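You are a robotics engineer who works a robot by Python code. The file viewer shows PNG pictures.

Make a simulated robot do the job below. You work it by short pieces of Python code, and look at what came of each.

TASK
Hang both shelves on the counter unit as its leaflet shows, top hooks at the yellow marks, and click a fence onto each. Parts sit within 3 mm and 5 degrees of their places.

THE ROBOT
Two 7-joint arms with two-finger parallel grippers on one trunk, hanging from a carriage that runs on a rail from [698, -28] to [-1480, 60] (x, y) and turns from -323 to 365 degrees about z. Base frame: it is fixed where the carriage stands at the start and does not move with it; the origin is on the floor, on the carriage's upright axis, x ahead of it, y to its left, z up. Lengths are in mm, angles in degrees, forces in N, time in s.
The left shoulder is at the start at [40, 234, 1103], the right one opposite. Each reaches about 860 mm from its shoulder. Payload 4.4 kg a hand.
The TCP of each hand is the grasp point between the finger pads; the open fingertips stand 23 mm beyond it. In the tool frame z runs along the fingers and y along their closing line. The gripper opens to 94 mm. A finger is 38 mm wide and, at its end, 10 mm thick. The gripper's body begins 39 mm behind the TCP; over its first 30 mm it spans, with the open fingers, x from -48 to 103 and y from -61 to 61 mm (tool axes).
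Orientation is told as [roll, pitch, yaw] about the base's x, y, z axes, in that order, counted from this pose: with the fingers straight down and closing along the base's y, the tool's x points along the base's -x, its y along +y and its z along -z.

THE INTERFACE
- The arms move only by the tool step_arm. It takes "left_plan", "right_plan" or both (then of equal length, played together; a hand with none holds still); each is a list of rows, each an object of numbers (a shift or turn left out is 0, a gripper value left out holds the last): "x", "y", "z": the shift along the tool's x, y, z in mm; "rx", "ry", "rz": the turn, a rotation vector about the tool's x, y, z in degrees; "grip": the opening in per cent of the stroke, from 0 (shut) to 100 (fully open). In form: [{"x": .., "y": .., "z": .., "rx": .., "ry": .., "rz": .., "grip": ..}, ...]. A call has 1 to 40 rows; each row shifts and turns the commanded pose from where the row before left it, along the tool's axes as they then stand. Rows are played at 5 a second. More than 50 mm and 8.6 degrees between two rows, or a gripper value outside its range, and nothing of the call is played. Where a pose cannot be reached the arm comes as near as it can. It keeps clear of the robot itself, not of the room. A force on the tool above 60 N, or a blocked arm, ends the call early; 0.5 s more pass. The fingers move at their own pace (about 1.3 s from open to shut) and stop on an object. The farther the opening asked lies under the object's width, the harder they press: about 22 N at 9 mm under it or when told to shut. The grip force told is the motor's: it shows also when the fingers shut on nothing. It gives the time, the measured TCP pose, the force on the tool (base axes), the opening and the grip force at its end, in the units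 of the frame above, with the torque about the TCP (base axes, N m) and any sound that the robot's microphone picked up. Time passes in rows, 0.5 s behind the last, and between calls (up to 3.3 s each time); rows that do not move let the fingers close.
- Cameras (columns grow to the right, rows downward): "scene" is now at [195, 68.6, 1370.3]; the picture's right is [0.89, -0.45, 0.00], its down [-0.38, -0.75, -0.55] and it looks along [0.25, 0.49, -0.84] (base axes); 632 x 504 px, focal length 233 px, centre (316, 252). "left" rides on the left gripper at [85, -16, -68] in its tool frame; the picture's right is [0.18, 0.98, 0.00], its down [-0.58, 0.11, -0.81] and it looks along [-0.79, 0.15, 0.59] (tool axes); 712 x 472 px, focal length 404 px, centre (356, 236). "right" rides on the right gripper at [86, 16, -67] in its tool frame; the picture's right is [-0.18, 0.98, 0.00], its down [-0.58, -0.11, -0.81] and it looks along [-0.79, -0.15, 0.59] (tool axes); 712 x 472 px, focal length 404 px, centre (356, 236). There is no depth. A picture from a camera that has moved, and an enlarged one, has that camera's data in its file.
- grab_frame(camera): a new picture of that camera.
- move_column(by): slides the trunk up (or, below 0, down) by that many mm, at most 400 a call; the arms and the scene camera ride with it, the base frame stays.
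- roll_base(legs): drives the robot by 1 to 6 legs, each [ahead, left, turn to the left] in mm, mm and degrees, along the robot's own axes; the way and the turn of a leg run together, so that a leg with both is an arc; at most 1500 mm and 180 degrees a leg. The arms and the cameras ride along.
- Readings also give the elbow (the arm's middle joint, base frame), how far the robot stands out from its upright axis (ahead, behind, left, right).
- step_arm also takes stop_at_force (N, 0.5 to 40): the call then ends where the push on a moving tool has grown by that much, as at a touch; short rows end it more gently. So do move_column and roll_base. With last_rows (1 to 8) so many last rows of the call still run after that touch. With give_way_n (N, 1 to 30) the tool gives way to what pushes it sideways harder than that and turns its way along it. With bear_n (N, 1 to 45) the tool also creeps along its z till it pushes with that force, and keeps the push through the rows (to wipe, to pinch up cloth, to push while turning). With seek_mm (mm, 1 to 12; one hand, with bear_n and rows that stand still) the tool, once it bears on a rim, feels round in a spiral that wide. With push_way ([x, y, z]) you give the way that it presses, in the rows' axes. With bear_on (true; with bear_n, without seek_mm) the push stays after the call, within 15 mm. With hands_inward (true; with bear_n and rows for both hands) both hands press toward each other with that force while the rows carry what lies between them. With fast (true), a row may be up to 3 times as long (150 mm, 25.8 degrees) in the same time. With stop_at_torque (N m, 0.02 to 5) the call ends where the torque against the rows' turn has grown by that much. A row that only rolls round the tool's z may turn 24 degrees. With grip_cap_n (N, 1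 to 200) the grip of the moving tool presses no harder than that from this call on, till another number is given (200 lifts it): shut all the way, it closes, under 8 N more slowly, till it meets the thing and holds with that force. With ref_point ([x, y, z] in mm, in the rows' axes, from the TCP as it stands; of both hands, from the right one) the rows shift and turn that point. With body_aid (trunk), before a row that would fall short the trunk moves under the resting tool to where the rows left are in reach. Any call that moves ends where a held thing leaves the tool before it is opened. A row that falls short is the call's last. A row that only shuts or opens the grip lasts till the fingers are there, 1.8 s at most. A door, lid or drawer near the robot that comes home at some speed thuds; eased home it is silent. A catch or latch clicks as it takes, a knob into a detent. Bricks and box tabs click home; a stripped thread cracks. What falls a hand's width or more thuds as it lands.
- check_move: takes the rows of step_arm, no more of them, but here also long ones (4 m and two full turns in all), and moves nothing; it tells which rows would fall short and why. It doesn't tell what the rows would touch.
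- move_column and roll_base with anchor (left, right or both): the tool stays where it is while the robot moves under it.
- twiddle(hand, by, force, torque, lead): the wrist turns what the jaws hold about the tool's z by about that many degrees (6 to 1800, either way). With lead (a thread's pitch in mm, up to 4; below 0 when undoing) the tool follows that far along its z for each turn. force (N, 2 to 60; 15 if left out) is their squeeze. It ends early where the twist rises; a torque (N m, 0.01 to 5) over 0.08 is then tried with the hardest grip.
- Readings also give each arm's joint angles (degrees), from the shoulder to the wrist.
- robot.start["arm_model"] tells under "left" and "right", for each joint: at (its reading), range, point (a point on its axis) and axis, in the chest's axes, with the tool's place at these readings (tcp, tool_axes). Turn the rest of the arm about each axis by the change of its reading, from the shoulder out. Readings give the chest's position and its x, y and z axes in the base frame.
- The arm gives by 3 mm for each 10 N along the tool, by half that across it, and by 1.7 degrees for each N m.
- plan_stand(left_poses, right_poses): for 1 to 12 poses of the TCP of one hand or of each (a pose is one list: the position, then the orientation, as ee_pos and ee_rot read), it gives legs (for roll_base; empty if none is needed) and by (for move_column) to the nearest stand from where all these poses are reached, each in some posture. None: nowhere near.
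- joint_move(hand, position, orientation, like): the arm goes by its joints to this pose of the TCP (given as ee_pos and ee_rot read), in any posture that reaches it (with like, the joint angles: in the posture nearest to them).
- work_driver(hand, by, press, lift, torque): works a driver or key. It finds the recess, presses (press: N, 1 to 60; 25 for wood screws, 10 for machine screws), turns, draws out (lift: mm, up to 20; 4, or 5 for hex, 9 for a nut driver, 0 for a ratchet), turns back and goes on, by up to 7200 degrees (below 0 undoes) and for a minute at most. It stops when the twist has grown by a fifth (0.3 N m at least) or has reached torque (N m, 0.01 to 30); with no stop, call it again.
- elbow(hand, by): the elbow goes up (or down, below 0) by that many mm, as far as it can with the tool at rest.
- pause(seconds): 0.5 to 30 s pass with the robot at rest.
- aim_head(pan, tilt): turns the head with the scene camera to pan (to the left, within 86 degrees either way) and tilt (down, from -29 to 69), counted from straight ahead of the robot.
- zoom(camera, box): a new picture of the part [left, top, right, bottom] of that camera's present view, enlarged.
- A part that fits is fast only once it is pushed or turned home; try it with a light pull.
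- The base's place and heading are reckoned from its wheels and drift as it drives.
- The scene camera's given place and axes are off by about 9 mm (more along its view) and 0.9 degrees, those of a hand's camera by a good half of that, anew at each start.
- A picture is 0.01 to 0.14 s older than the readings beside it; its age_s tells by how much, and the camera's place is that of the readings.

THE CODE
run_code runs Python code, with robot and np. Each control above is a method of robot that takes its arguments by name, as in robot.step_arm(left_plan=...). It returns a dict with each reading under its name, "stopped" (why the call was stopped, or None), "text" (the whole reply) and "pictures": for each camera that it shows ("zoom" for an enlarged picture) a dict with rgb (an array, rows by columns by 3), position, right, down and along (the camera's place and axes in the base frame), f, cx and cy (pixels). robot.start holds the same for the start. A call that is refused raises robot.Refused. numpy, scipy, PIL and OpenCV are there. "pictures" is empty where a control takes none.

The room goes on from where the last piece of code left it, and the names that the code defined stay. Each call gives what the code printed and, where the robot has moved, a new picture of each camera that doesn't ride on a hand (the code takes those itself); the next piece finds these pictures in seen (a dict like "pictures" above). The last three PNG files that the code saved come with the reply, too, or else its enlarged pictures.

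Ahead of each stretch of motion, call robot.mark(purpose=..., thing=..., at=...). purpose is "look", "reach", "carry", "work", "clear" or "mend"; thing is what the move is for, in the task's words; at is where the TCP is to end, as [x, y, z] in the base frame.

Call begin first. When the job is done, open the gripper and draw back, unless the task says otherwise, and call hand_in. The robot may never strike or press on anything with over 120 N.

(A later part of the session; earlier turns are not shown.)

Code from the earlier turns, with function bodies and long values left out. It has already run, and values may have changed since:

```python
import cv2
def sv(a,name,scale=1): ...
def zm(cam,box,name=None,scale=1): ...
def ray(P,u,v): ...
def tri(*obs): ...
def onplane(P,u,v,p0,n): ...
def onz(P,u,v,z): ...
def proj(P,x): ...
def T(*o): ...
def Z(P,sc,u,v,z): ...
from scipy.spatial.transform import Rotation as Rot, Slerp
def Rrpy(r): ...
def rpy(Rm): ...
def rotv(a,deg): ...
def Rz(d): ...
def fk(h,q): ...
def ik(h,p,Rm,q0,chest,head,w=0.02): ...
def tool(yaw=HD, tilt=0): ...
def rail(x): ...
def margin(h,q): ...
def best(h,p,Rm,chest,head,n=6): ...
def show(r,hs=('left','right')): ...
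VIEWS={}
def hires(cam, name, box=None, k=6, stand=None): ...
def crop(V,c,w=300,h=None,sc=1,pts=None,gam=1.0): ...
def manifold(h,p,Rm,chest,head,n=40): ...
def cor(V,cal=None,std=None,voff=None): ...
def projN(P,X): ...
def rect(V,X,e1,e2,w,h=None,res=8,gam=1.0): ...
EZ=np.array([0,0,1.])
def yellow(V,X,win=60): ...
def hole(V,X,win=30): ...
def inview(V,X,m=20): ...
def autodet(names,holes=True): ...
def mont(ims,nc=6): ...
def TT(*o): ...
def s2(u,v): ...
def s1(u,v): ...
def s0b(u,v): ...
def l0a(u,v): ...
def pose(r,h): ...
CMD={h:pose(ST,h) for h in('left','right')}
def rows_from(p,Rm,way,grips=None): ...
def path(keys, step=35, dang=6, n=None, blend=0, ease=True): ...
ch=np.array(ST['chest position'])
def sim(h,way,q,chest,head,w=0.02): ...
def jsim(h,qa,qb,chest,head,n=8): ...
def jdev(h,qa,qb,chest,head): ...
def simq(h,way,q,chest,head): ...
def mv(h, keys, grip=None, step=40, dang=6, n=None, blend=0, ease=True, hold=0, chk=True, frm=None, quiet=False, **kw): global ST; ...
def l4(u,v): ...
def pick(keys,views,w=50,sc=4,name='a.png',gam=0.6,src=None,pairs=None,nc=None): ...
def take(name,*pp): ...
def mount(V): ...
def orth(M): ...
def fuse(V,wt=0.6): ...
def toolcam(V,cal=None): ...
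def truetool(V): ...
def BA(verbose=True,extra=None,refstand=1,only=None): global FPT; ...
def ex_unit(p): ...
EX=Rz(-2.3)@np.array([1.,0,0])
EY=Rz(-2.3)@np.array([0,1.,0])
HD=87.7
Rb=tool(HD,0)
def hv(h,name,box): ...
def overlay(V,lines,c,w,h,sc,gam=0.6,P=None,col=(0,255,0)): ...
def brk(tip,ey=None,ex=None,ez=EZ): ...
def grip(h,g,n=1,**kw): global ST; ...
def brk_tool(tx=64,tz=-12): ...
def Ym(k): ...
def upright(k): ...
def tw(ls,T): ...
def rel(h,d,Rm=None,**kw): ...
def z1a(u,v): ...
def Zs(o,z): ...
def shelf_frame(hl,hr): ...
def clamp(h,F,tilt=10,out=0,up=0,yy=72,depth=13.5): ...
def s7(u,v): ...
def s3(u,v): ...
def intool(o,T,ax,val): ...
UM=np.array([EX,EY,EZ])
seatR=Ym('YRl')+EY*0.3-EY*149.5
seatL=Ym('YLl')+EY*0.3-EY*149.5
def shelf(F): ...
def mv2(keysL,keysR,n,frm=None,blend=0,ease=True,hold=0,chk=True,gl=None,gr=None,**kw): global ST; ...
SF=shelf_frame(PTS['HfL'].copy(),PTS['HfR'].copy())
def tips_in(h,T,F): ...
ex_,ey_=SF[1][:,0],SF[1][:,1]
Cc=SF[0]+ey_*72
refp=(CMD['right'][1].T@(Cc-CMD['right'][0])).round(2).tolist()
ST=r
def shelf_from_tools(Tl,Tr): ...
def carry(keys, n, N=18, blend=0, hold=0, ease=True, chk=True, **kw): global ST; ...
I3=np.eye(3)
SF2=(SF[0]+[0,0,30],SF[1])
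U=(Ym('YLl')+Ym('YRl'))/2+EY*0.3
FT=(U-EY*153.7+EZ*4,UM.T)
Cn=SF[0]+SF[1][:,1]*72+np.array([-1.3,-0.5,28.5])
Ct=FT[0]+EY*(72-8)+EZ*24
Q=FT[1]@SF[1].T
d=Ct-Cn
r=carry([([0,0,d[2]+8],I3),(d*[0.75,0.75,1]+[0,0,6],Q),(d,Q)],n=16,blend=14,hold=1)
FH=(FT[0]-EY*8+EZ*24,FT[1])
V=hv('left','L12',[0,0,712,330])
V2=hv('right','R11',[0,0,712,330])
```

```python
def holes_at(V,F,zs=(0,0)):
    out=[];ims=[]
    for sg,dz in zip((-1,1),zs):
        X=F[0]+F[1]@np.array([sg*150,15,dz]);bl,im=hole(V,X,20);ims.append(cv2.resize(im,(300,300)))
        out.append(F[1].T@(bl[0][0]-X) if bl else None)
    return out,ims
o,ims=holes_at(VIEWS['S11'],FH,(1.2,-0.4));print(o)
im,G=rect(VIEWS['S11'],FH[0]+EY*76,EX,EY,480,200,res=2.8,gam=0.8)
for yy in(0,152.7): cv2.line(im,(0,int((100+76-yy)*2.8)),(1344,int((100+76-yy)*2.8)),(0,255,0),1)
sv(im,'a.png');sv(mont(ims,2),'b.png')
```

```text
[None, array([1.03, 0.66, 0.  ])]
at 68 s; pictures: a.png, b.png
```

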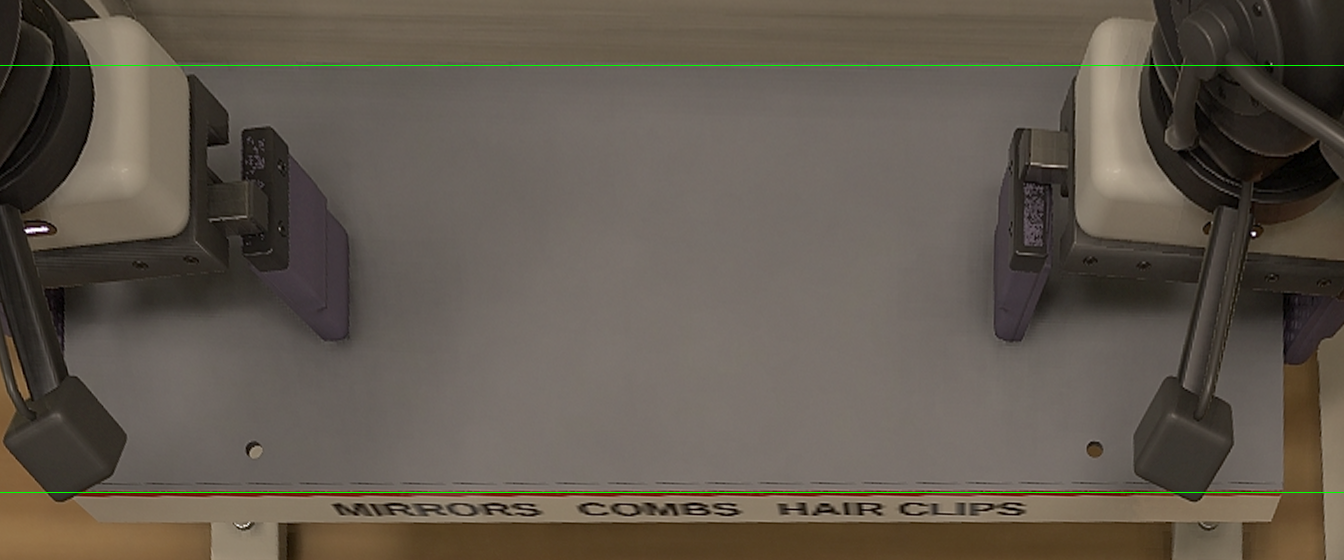

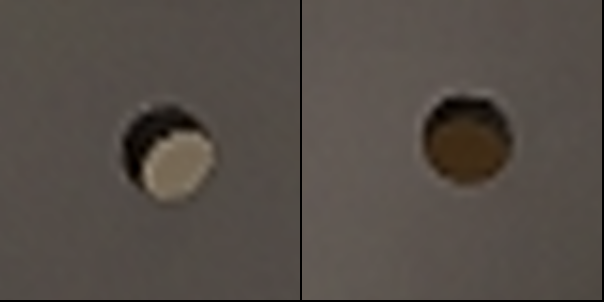

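```python
Qc=rotv(EZ,-0.18)@rotv(EY,-0.3)
d0=-EX*1.0+EY*7.3
r=carry([(d0-EZ*3,Qc)],n=3,chk=False)
try:
    r=carry([(-EZ*24,I3)],n=10,ease=False,chk=False,stop_at_force=5)
except robot.Refused as e: print('refused',e)
print(r['text'][-200:])
V=hires('scene','S12',[170,225,380,330])
o,ims=holes_at(V,FT);print(o);sv(mont(ims,2),'b.png')
im,G=rect(V,FT[0]+EY*76,EX,EY,480,200,res=2.8,gam=0.8)
for yy in(0,152.7): cv2.line(im,(0,int((100+76-yy)*2.8)),(1344,int((100+76-yy)*2.8)),(0,255,0),1)
sv(im,'a.png')
```

```text
t 69.0 stopped: None
left [88.5, 595.0, 960.7] [-9.8, 0.3, 87.6] F [-17.4, 0.4, -2.7] T [0.04, 0.43, 0.04] gap 93.9 0.4 
   q [58.6, 38.8, -78.7, 68.4, 79.5, -68.4, 28.7] elb [-87.8, 326.0, 1226.6]
right [438.0, 579.7, 961.6] [9.4, 0.4, 87.4] F [18.6, -0.4, -3.1] T [-0.1, -0.4, 0.14] gap 94.3 0.3 
   q [50.3, 10.5, -58.2, 60.5, -126.6, 82.0, -142.6] elb [633.9, 303.1, 1158.4]
{'left': None, 'right': None}
t 70.7 stopped: stopped in row 6 (left hand): the force on the tool changed by as much as was asked; the commanded pose now lies on the row's line, as far along as the tool got
left [88.1, 595.3, 951.9] [-9.4, 0.1, 87.9] F [-1.6, 1.1, 0.7] T [0.01, 0.04, -0.02] gap 93.8 0.1 
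   q [57.9, 38.2, -78.7, 67.1, 78.8, -67.6, 28.3] elb [-81.7, 323.7, 1220.2]
right [436.9, 580.8, 951.7] [9.2, 0.0, 87.7] F [0.7, 1.9, 0.4] T [0.07, -0.12, 0.05] gap 94.2 0.0 
   q [50.1, 10.0, -59.0, 58.8, -126.8, 80.4, -143.2] elb [628.1, 300.8, 1156.5]
{'left': None, 'right': None}
0001, 1.0]]
head pan, tilt: [0.1, 58.0]
stopped in row 6 (left hand): the force on the tool changed by as much as was asked; the commanded pose now lies on the row's line, as far along as the tool got
[None, array([-0.49, -3.  , -0.  ])]
at 71 s; pictures: scene, b.png, a.png
```

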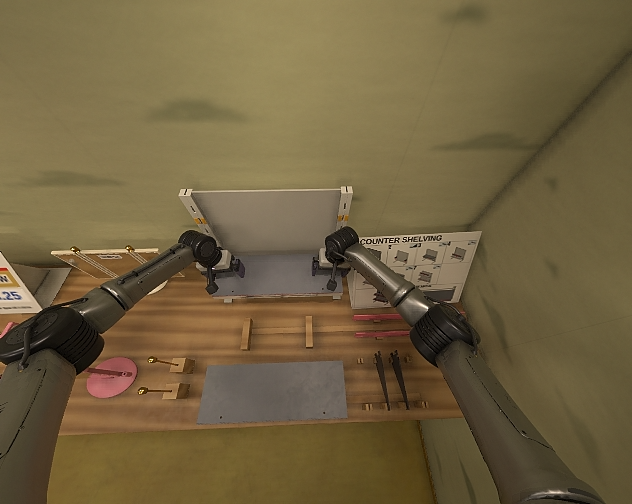

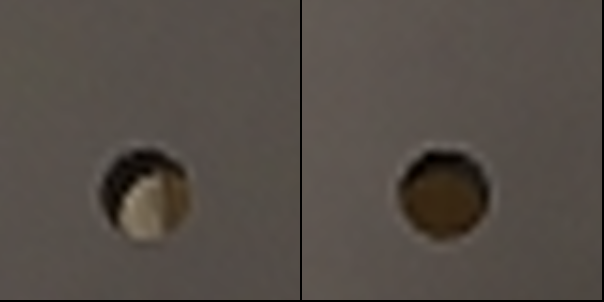

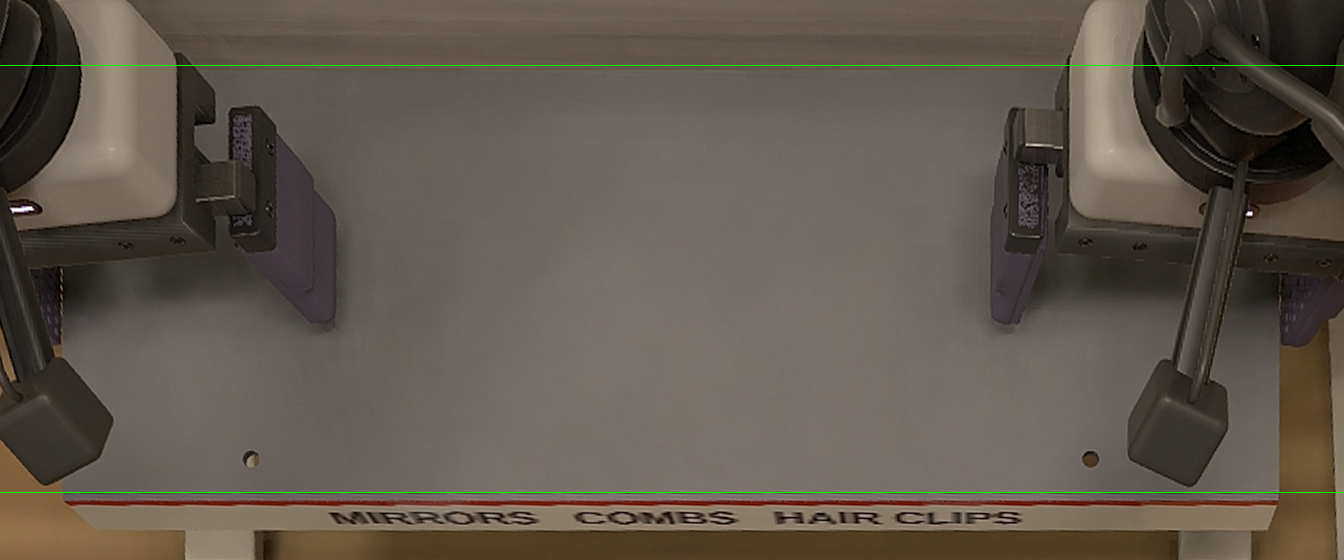

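```python
print(r['text'])
V=hv('left','L13',[0,0,712,330]);V2=hv('right','R12',[0,0,712,330])
sv(overlay(V,shelf(FT),(2136,1000),4272,2000,0.3),'b.png');sv(overlay(V2,shelf(FT),(2136,1000),4272,2000,0.3),'c.png')
V=VIEWS['S12'];ims=[]
for X in([-217,0,0],[217,0,0],[-100,152.7,0],[100,152.7,0]):
    c=projN(cor(V),FT[0]+FT[1]@np.array(X,float));ims.append(overlay(V,shelf(FT),c,100,100,5))
sv(mont(ims,2),'a.png')
```

```text
clock: 70.7
left_ee_pos: [88.1, 595.3, 951.9]
left_ee_rot: [-9.4, 0.1, 87.9]
left_force: [-1.6, 1.1, 0.7]
left_torque: [0.01, 0.04, -0.02]
left_finger_gap: 93.8
left_finger_force: 0.1
left_joint angles: [57.9, 38.2, -78.7, 67.1, 78.8, -67.6, 28.3]
left_elbow: [-81.7, 323.7, 1220.2]
right_ee_pos: [436.9, 580.8, 951.7]
right_ee_rot: [9.2, 0.0, 87.7]
right_force: [0.7, 1.9, 0.4]
right_torque: [0.07, -0.12, 0.05]
right_finger_gap: 94.2
right_finger_force: 0.0
right_joint angles: [50.1, 10.0, -59.0, 58.8, -126.8, 80.4, -143.2]
right_elbow: [628.1, 300.8, 1156.5]
left joints allow a turn about the tool's z of: [200.0, -140.0]
right joints allow a turn about the tool's z of: [330.0, -30.0]
trunk travel left (down, up): [-520.0, 250.0]
robot x, y, heading: [336.6, -16.4, 86.0]
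stands out: [656.0, 94.0, 516.0, 358.0]
chest position: [334.7, -13.8, 1382.7]
chest axes: [[0.0698, 0.9976, 0.0001], [-0.9976, 0.0698, -0.0001], [-0.0001, -0.0001, 1.0]]
head pan, tilt: [0.1, 58.0]
stopped in row 6 (left hand): the force on the tool changed by as much as was asked; the commanded pose now lies on the row's line, as far along as the tool got
at 71 s; pictures: b.png, c.png, a.png
```

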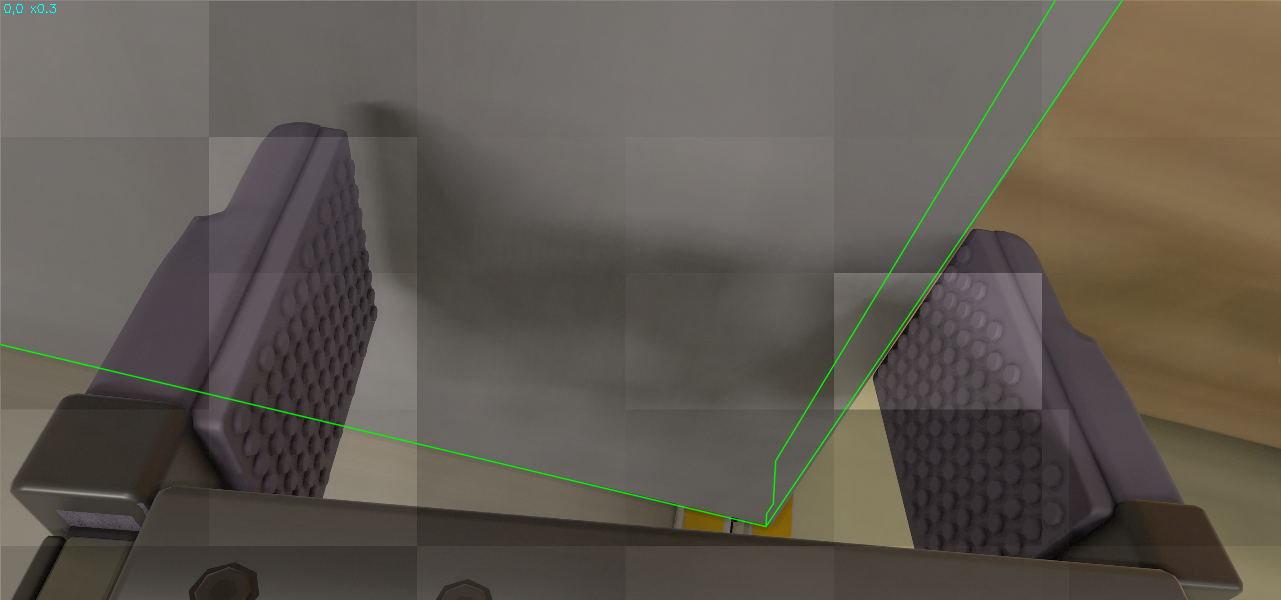

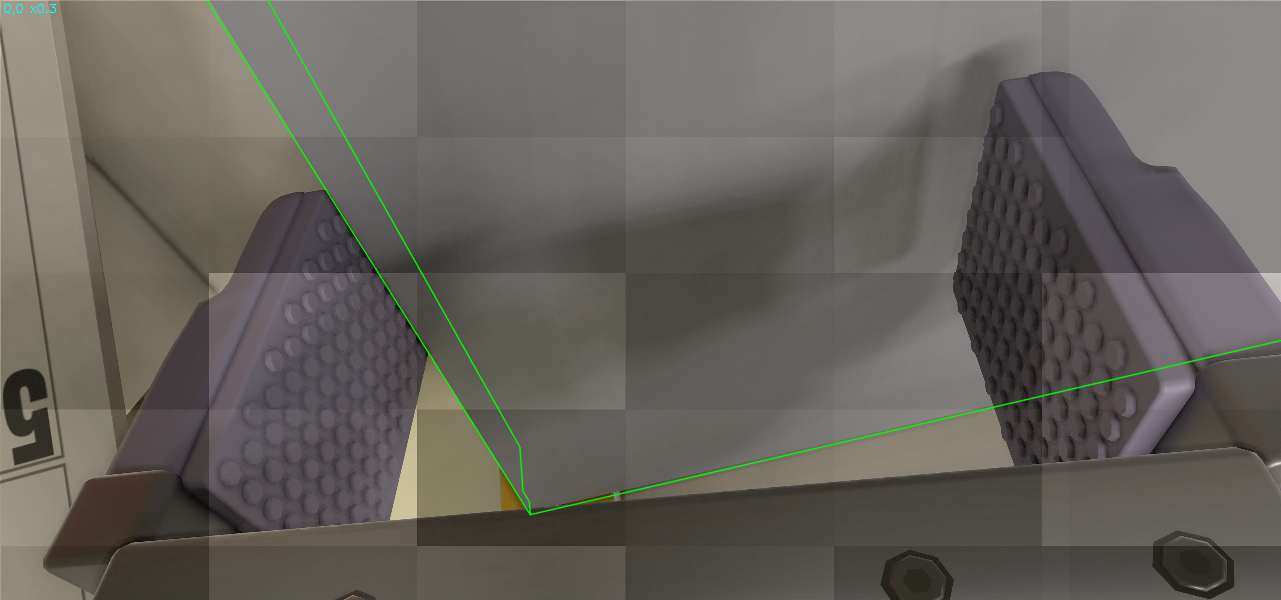

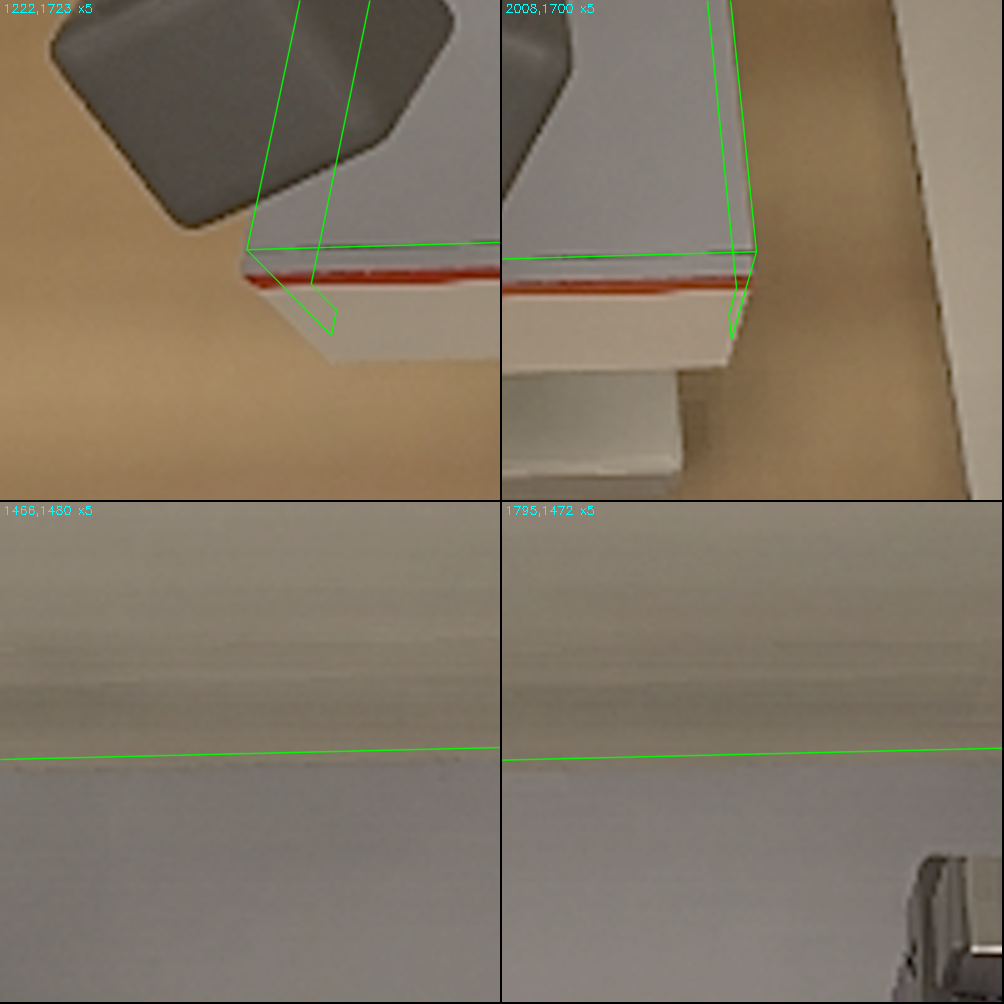

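```python
def r8(u,v): return ('R8',u/.33,v/.33)
def s0f(u,v): return ('S0f',u/1.7,v/1.7)
F1l=TT(s7(238,1009),s1(550,332),l4(1089,773),s0f(180,560));F1r=TT(s7(998,985),s0f(958,268))
F2l=TT(s7(226,894),s1(527,194),l4(1058,908),s0f(103,455));F2r=TT(s7(955,872),s0f(863,185))
print(F1l,F1r,F2l,F2r)
c=(F1l[0]+F1r[0])/2
ims=[]
for n,X in [('S0f',F1l[0]+EX*60),('S0f',F1r[0]-EX*60),('L5',F1l[0]+EX*60),('L6',F1l[0]+EX*60),('R8',F2l[0]+EX*60),('L4',F1l[0]+EX*60)]:
    im,G=rect(VIEWS[n],X-EZ*25,EX,EZ,140,80,res=4.5,gam=0.7);ims.append(im)
sv(mont(ims,2),'a.png')
sv(crop(VIEWS['R8'],(450,700),900,1400,0.8,gam=0.7),'b.png')
sv(crop(VIEWS['R3'],(500,170),900,340,1.5,gam=0.7)[::-1,::-1],'c.png')
```

```text
(array([515.09, 389.24, 836.35]), [0.7, 0.1, 0.5, 0.9]) (array([913.3 , 372.65, 836.59]), [0.3, 0.3]) (array([517.72, 448.97, 836.6 ]), [0.1, 0.2, 0.6, 0.4]) (array([915.26, 432.38, 837.18]), [0.2, 0.2])
at 71 s; pictures: a.png, b.png, c.png
```

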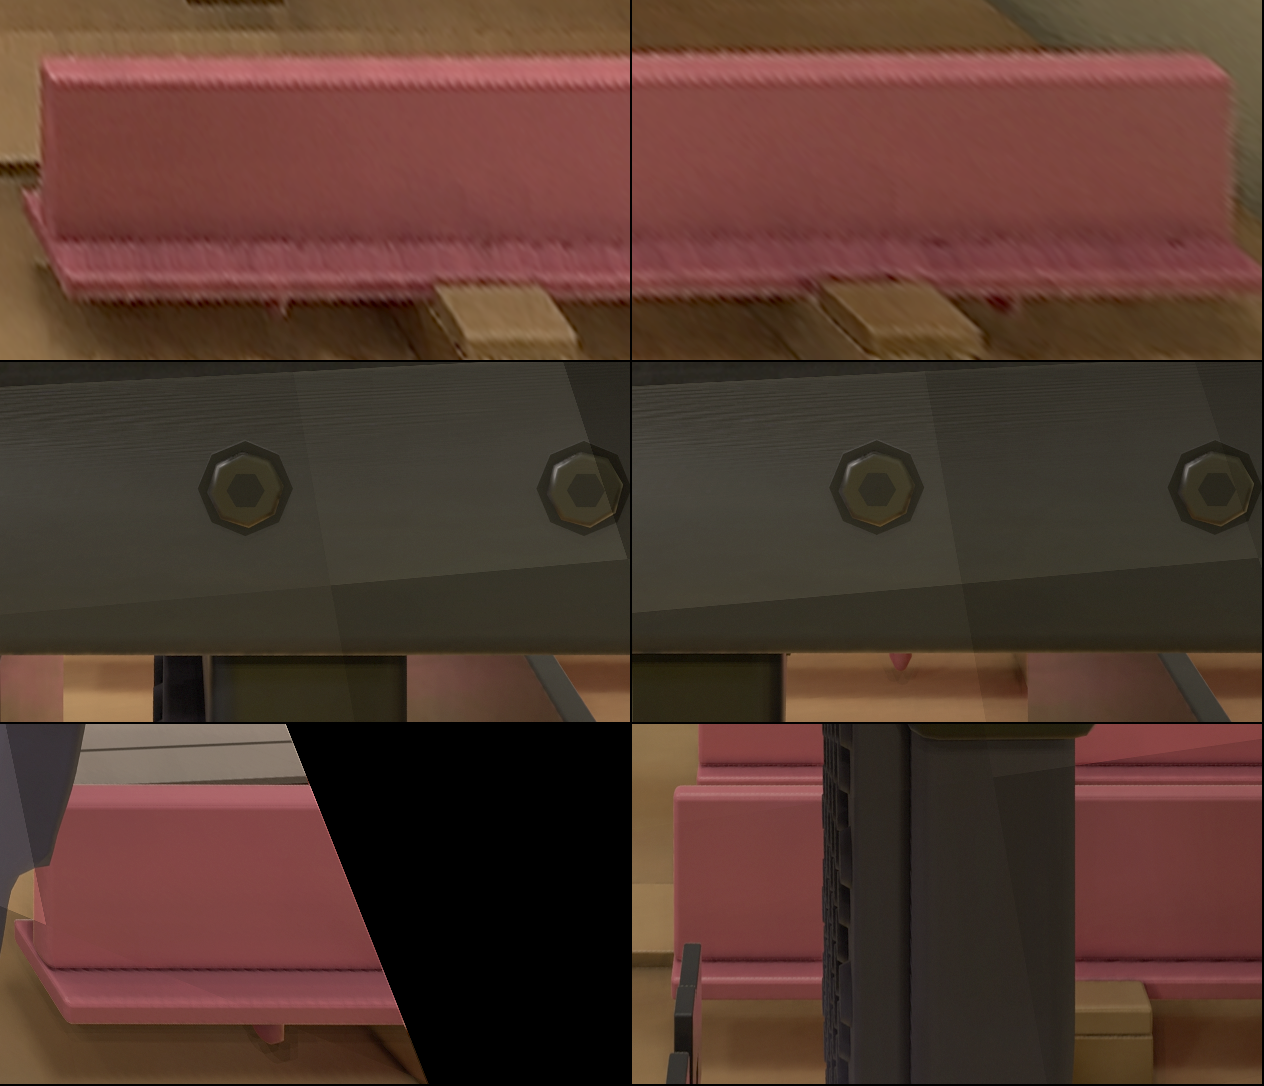

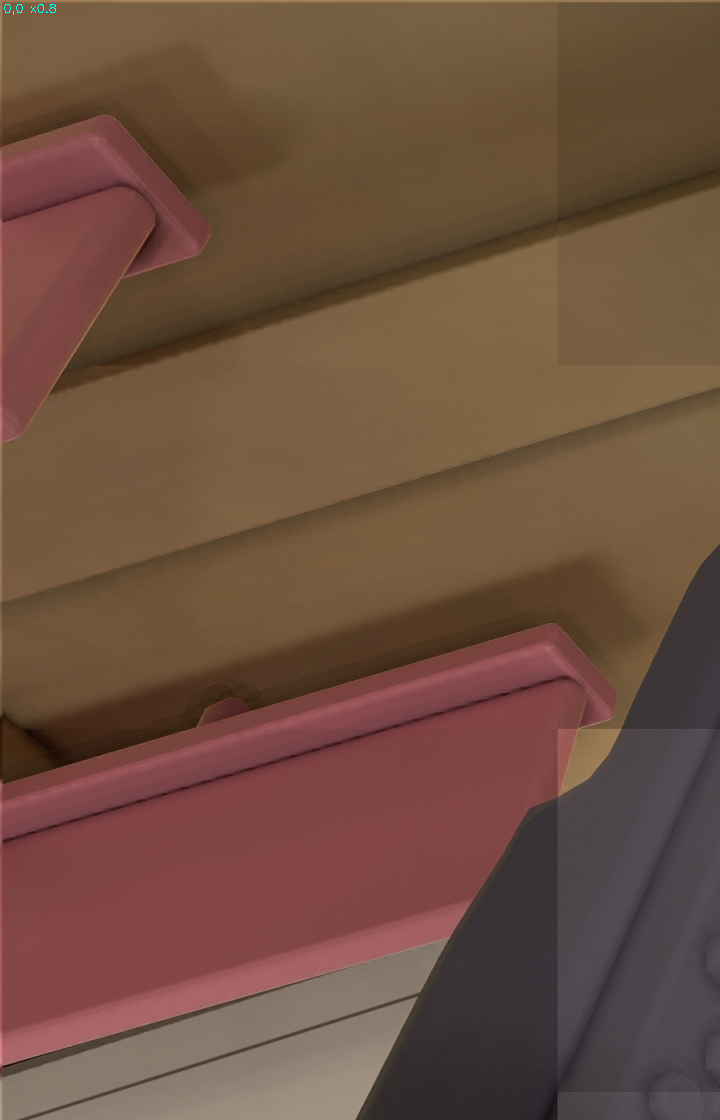

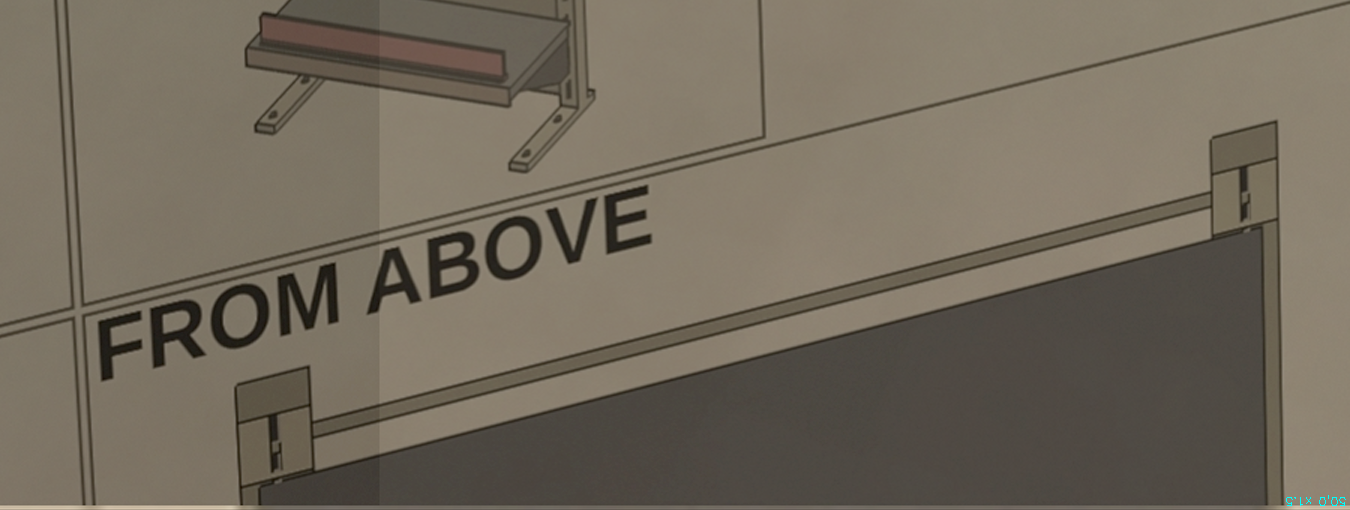

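```python
FC1=(F1l[0]+F1r[0])/2;FC1[2]=837;FC2=(F2l[0]+F2r[0])/2;FC2[2]=837
Rf=tool(HD-90,0);GF=FC1-EZ*12
for h in('left','right'): CMD[h]=pose(ST,h)
pl,Rl=CMD['left'];pr,Rr=CMD['right']
kl=[(pl+[-3,0,25],Rl),([96,520,992],Rb),([100,455,985],Rb)]
kr=[(pr+[2,0,25],Rr),([445,500,985],tool(HD-15,0)),([560,420,975],tool(HD-55,0)),(GF+EZ*100,Rf)]
way=path([CMD['right']]+kr+[(GF,Rf)],n=30,blend=15,step=30)
qs,es,el=simq('right',way,ST['right_joint angles'],ch,86);print(es.max(),qs[-1].round(0),el[:,0].max(),el[-1],min(margin('right',q) for q in qs))
way=path([CMD['right']]+kr,n=20,blend=15,step=30);rw=rows_from(*CMD['right'],way)
print(max(np.linalg.norm([q['x'],q['y'],q['z']]) for q in rw),max(np.linalg.norm([q['rx'],q['ry'],q['rz']]) for q in rw))
print(np.array([w[0] for w in way]).round(0).tolist())
```

```text
0.0015952961165864611 [  13.   39.  -36.   84. -139.   75.  -68.] 832.6432974641589 [ 799.81   84.15 1094.16] 15.850915646137807
29.059471523756244 6.099930957805999
[[437.0, 581.0, 956.0], [438.0, 580.0, 966.0], [440.0, 572.0, 977.0], [441.0, 548.0, 980.0], [444.0, 520.0, 983.0], [450.0, 497.0, 984.0], [468.0, 484.0, 983.0], [485.0, 472.0, 981.0], [503.0, 460.0, 980.0], [520.0, 448.0, 978.0], [538.0, 435.0, 977.0], [556.0, 423.0, 975.0], [580.0, 415.0, 969.0], [607.0, 408.0, 960.0], [634.0, 401.0, 951.0], [660.0, 395.0, 942.0], [684.0, 389.0, 935.0], [701.0, 384.0, 929.0], [711.0, 382.0, 926.0], [714.0, 381.0, 925.0]]
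at 71 s; pictures: none, as the robot has not moved
```

```python
robot.mark(purpose='clear',thing='shelf',at=[470,470,985])
kr=[(pr+[2,0,25],Rr),([445,510,985],tool(HD-12,0)),([480,460,985],tool(HD-30,0))]
r=mv2(kl,kr,n=10,blend=15,gr=[100,100]+[38]*8)
qF,e,pp=ik('right',GF+EZ*100,Rf,np.array([8,30,-18,98,-145,90,-70.]),ch,86);print(qF,e,pp[3])
jsim('right',ST['right_joint angles'],qF,ch,86,4)
```

```text
t 73.1 stopped: None
left [97.5, 456.3, 984.1] [-0.3, -0.1, 87.4] F [-0.3, 0.2, 0.4] T [0.0, 0.0, 0.04] gap 93.8 0.1 
   q [55.9, 51.9, -84.3, 104.9, 64.0, -74.9, 56.8] elb [-161.2, 273.9, 1242.9]
right [480.0, 461.3, 984.7] [0.2, 0.1, 57.3] F [0.6, -0.3, 0.2] T [0.0, -0.01, 0.01] gap 36.1 0.1 
   q [38.9, 24.1, -56.8, 95.8, -134.8, 98.4, -97.3] elb [718.8, 233.4, 1118.5]
[   7.08   35.73  -17.04  100.73 -143.61   95.67  -71.57] 0.0007410708739400819 [ 786.96   62.27 1079.81]
   [481. 460. 984.] z [-0. -0. -1.] elb [ 717.  234. 1120.] wr [ 481.  460. 1146.]
   [528. 450. 966.] z [-0.05 -0.01 -1.  ] elb [ 734.  194. 1099.] wr [ 535.  452. 1128.]
   [584. 434. 948.] z [-0.06 -0.01 -1.  ] elb [ 752.  151. 1085.] wr [ 594.  436. 1110.]
   [647. 411. 934.] z [-0.05 -0.   -1.  ] elb [ 770.  106. 1079.] wr [ 654.  412. 1096.]
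   [714. 381. 925.] z [ 0.  0. -1.] elb [ 787.   62. 1080.] wr [ 714.  381. 1087.]
at 73 s; pictures: scene
```

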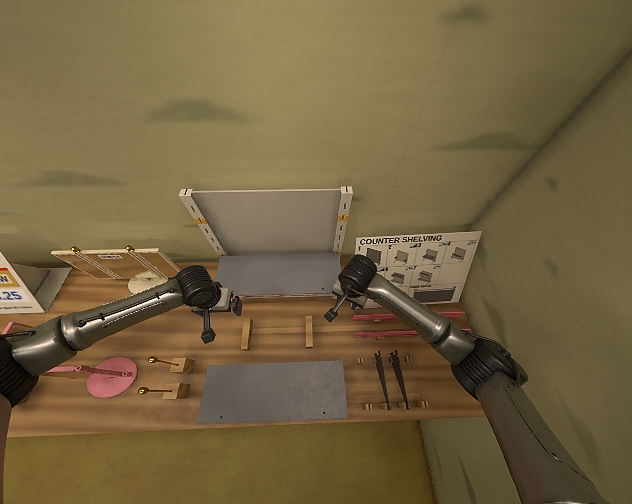

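```python
robot.mark(purpose='reach',thing='fence',at=GF.round(1).tolist())
tg=GF+EZ*85
r=robot.joint_move(hand='right',position=tg.tolist(),orientation=[0,0,HD-90],like=[4,28,-10,98,-150,97,-80]);ST=r
show(r,['right']);print(r['stands out']);CMD['right']=(tg,Rf)
def fence(c,ex=None,ey=None,ez=EZ):
    ex=EX if ex is None else ex;ey=EY if ey is None else ey
    sec=[(-1.5,0),(1.5,0),(1.5,-37),(6,-37),(6,-40),(-6,-40),(-6,-37),(-1.5,-37),(-1.5,0)]
    ls=[[c+ex*x+ey*a+ez*b for a,b in sec] for x in(-200,200)]+[[c+ex*x+ey*a+ez*b for x in(-200,200)] for a,b in sec[:-1]]
    ls+=[[c+ex*x+ez*-40,c+ex*x+ez*-54] for x in(-150,150)]
    return ls
V=hv('right','R13',[0,0,712,330]);sv(overlay(V,fence(FC1)+fence(FC2),(2136,1000),4272,2000,0.33),'a.png')
V=hv('left','L14',[150,0,600,330]);sv(overlay(V,shelf(FT),(2250,1000),2700,2000,0.45),'b.png')
V=hires('scene','S13',[[170,200,380,330],[340,300,480,345]]);sv(overlay(V,shelf(FT),(1650,1600),1260,760,1.1),'c.png')
```

```text
t 75.0 stopped: None
right [713.6, 380.0, 909.2] [0.1, 0.1, -2.2] F [-1.0, 0.2, -0.1] T [0.01, 0.01, -0.03] gap 36.1 0.1 
   q [5.5, 31.7, -13.4, 98.7, -147.7, 95.6, -75.8] elb [766.0, 54.6, 1065.7]
[507.0, 94.0, 583.0, 502.0]
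at 75 s; pictures: scene, a.png, b.png, c.png
```

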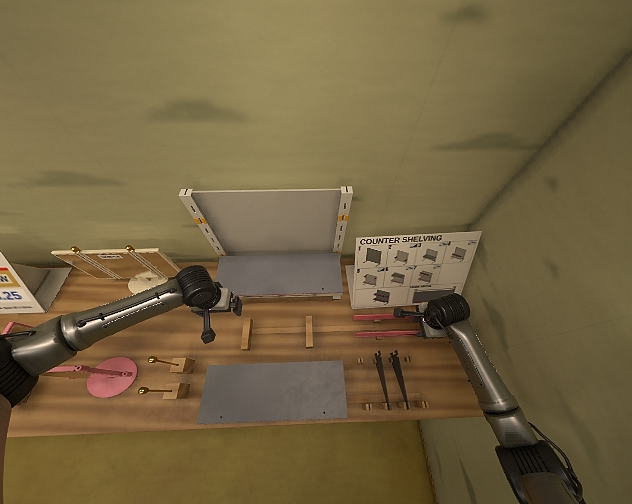

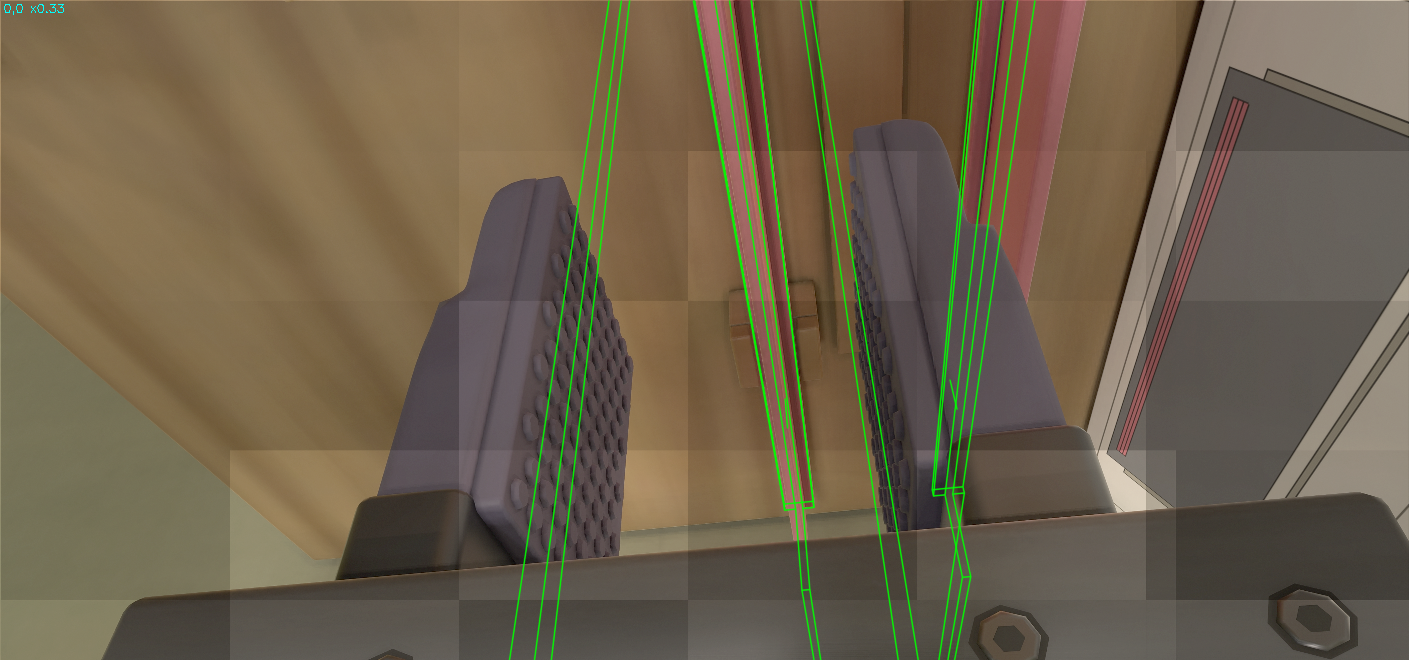

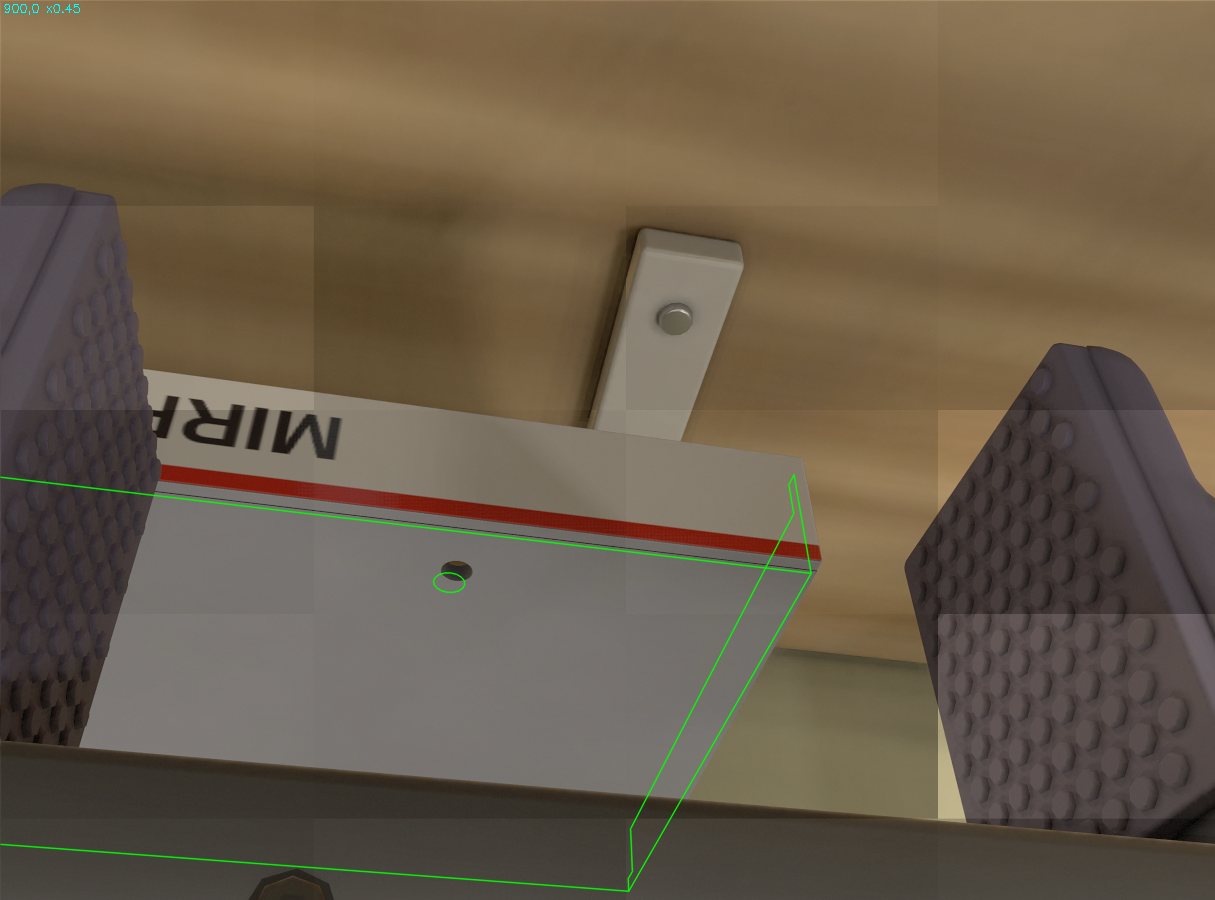

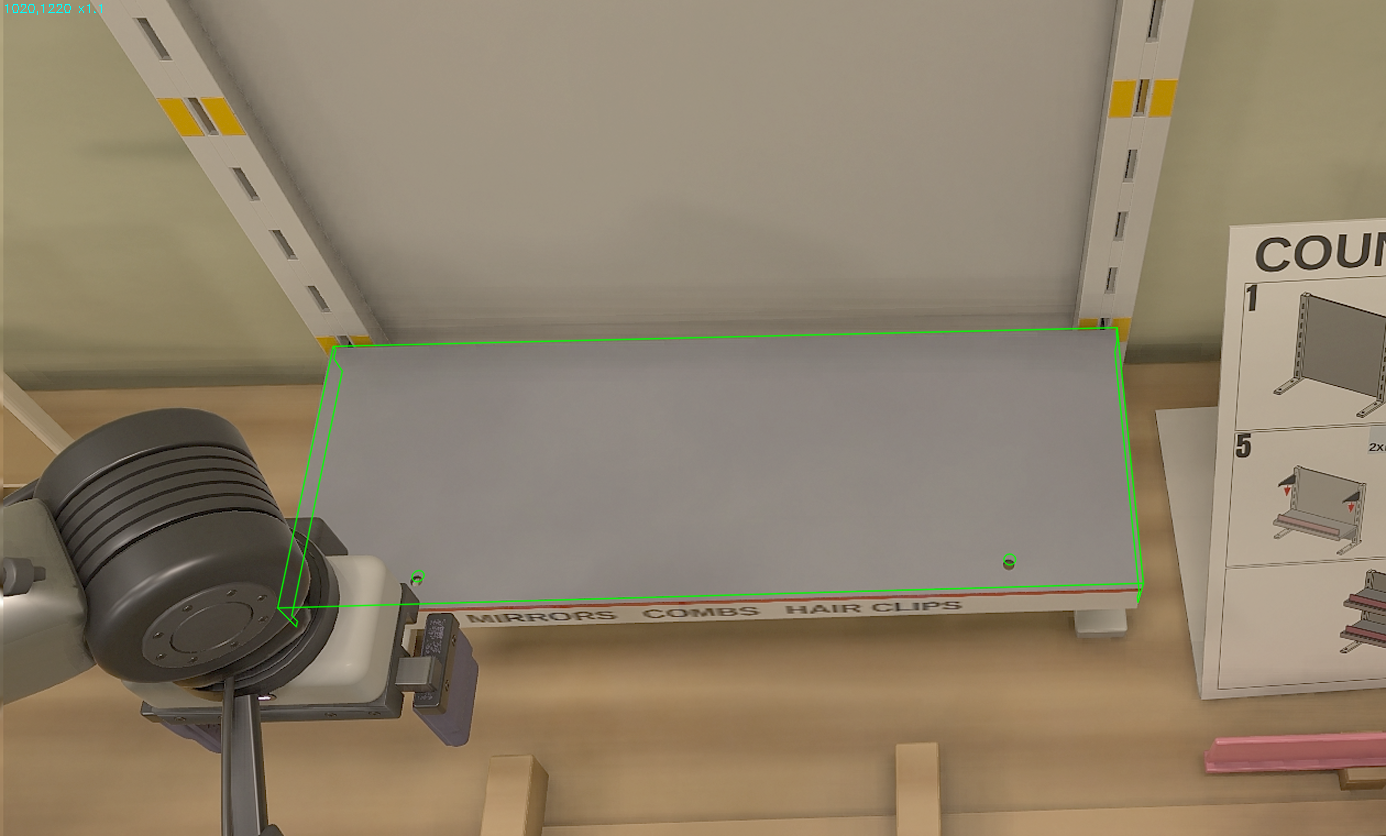

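```python
V=VIEWS['R13'];TR=truetool(V);print(TR[0],rpy(TR[1]))
im,G=rect(V,FC1+EX*60,EX,EY,180,30,res=7,gam=0.8);cv2.line(im,(0,105),(1260,105),(0,255,0),1)
im2,G=rect(V,FC1+EX*150-EZ*37,EX,EY,180,30,res=7,gam=0.8);cv2.line(im2,(0,105),(1260,105),(0,255,0),1);cv2.line(im2,(630+350,0),(630+350,210),(0,255,0),1)
im3,G=rect(VIEWS['S13'],FC1-EX*150,EX,EY,180,30,res=7,gam=0.8);cv2.line(im3,(0,105),(1260,105),(0,255,0),1);cv2.line(im3,(630-350,0),(630-350,210),(0,255,0),1)
im4,G=rect(VIEWS['S7'],FC1+EX*150,EX,EY,180,30,res=7,gam=0.8);cv2.line(im4,(0,105),(1260,105),(0,255,0),1);cv2.line(im4,(630+350,0),(630+350,210),(0,255,0),1)
sv(mont([im,im2,im3,im4],1),'a.png')
r=mv('right',[(GF,Rf)],frm=TR,n=7)
V=hv('right','R14',[150,0,600,330]);T14=truetool(V);print(T14[0],rpy(T14[1]))
def lines_dense(ls): return [np.vstack([np.linspace(l[i],l[i+1],20) for i in range(len(l)-1)]) for l in ls]
def front(ls,P):
    out=[]
    for l in lines_dense(ls):
        l=l[(l-P['position'])@P['along']>30]
        if len(l)>1: out.append(l)
    return out
sv(overlay(V,front(fence(FC1),cor(V)),(2250,1000),2700,2000,0.45),'b.png')
```

```text
[713.26 380.71 909.3 ] [ 0.14  0.09 -2.19]
t 76.8 stopped: None
right [716.3, 384.0, 827.3] [0.0, 0.0, -2.7] F [0.5, 0.3, -0.5] T [-0.04, 0.01, -0.01] gap 36.1 0.1 
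   q [7.2, 30.4, -20.1, 84.1, -148.7, 81.8, -77.2] elb [758.4, 69.4, 1060.4]
[715.46 384.33 826.78] [-0.02  0.03 -2.65]
at 77 s; pictures: scene, a.png, b.png
```

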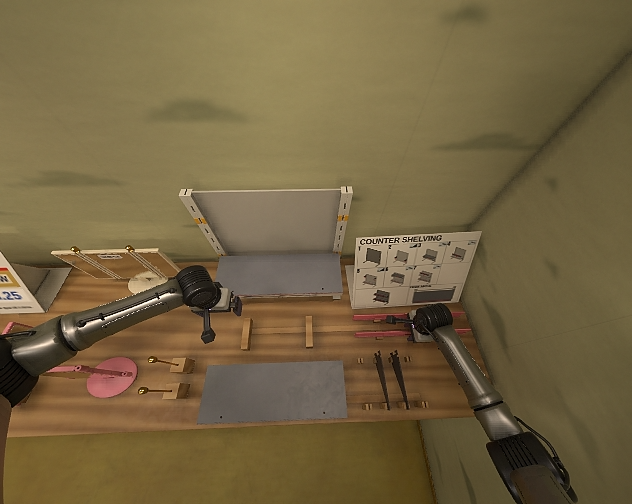

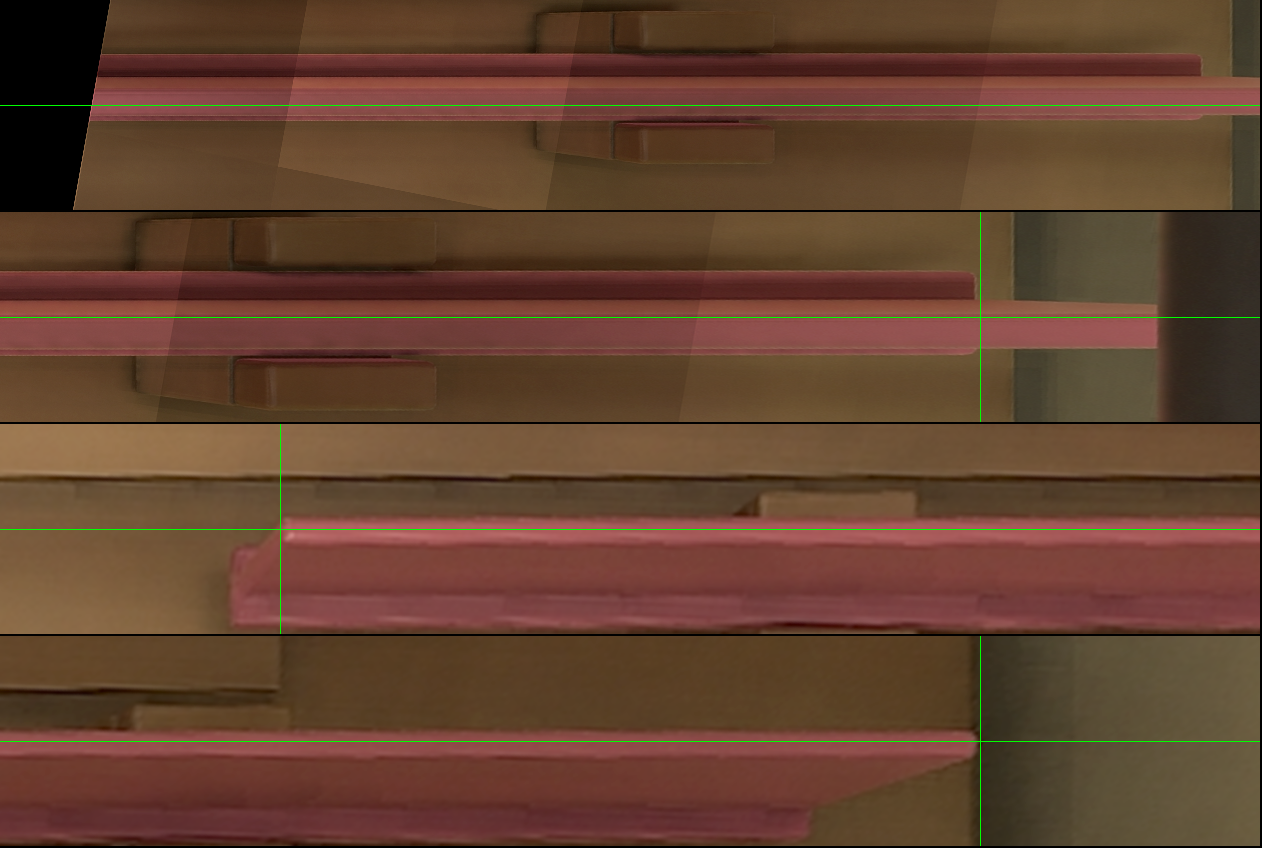

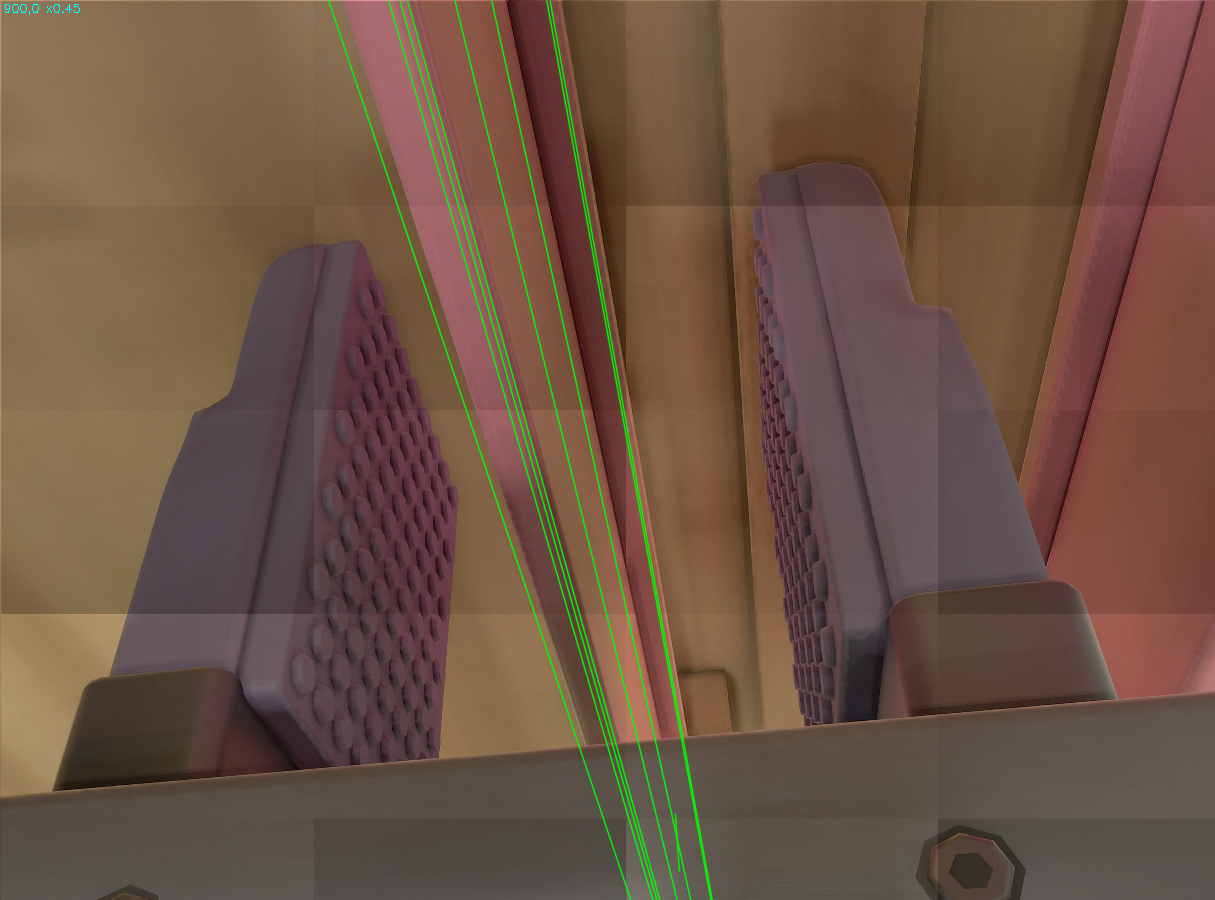

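```python
p,Rm=CMD['right'];p2=p+[-1,-2.3,-1.5];R2=Rz(0.3)@Rm
rows=rows_from(p,Rm,[(p2,R2)],[25])+[dict(grip=0)]
r=robot.step_arm(right_plan=rows);ST=r;show(r,['right']);CMD['right']=(p2,R2)
V=hv('right','R15',[150,0,600,330]);T15=truetool(V);print(T15[0],rpy(T15[1]))
sv(overlay(V,front(fence(FC1),cor(V)),(2250,1000),2700,2000,0.4),'b.png')
# holes of the hung shelf
def hole2(V,X,win=16):
    im,G=rect(V,X,EX,EY,win,res=16);f=cv2.GaussianBlur(im.astype(np.float32),(0,0),2)
    bg=np.median(f.reshape(-1,3),0);dm=np.linalg.norm(f-bg,axis=2)
    dm=np.minimum(dm/np.percentile(dm,93),1)
    yy,xx=np.mgrid[-70:71,-70:71];rr=np.hypot(xx,yy)/16;k=(rr<2.9)/np.sum(rr<2.9)-((rr>3.2)&(rr<4.2))/np.sum((rr>3.2)&(rr<4.2))
    sc=cv2.filter2D(dm,-1,k.astype(np.float32));i,j=np.unravel_index(sc.argmax(),sc.shape)
    cv2.circle(im,(int(j),int(i)),48,(0,255,0),1);return G[i,j],im
F1=(FT[0]-EY*2.2-EZ*1.4,FT[1]);ims=[]
for n,sg in[('S12',-1),('S12',1),('S13',1),('L14',-1)]:
    X=F1[0]+F1[1]@np.array([sg*150,15,0]);g,im=hole2(VIEWS[n],X);ims.append(im);print(n,sg,UM@(g-X))
sv(mont(ims,4),'a.png')
```

```text
t 77.9 stopped: None
right [713.7, 380.3, 824.7] [0.1, 0.0, -2.2] F [0.1, 1.8, -0.5] T [0.03, -0.02, -0.11] gap 3.9 21.7 
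   q [6.7, 30.5, -20.3, 84.4, -148.7, 81.4, -77.2] elb [754.3, 64.8, 1058.4]
[713.72 380.07 824.48] [ 0.11 -0.02 -2.26]
S12 -1 [-0.84 -0.09  0.  ]
S12 1 [-0.41 -0.16  0.  ]
S13 1 [-0.59 -0.03  0.  ]
L14 -1 [-1.22  0.09  0.  ]
at 78 s; pictures: scene, b.png, a.png
```

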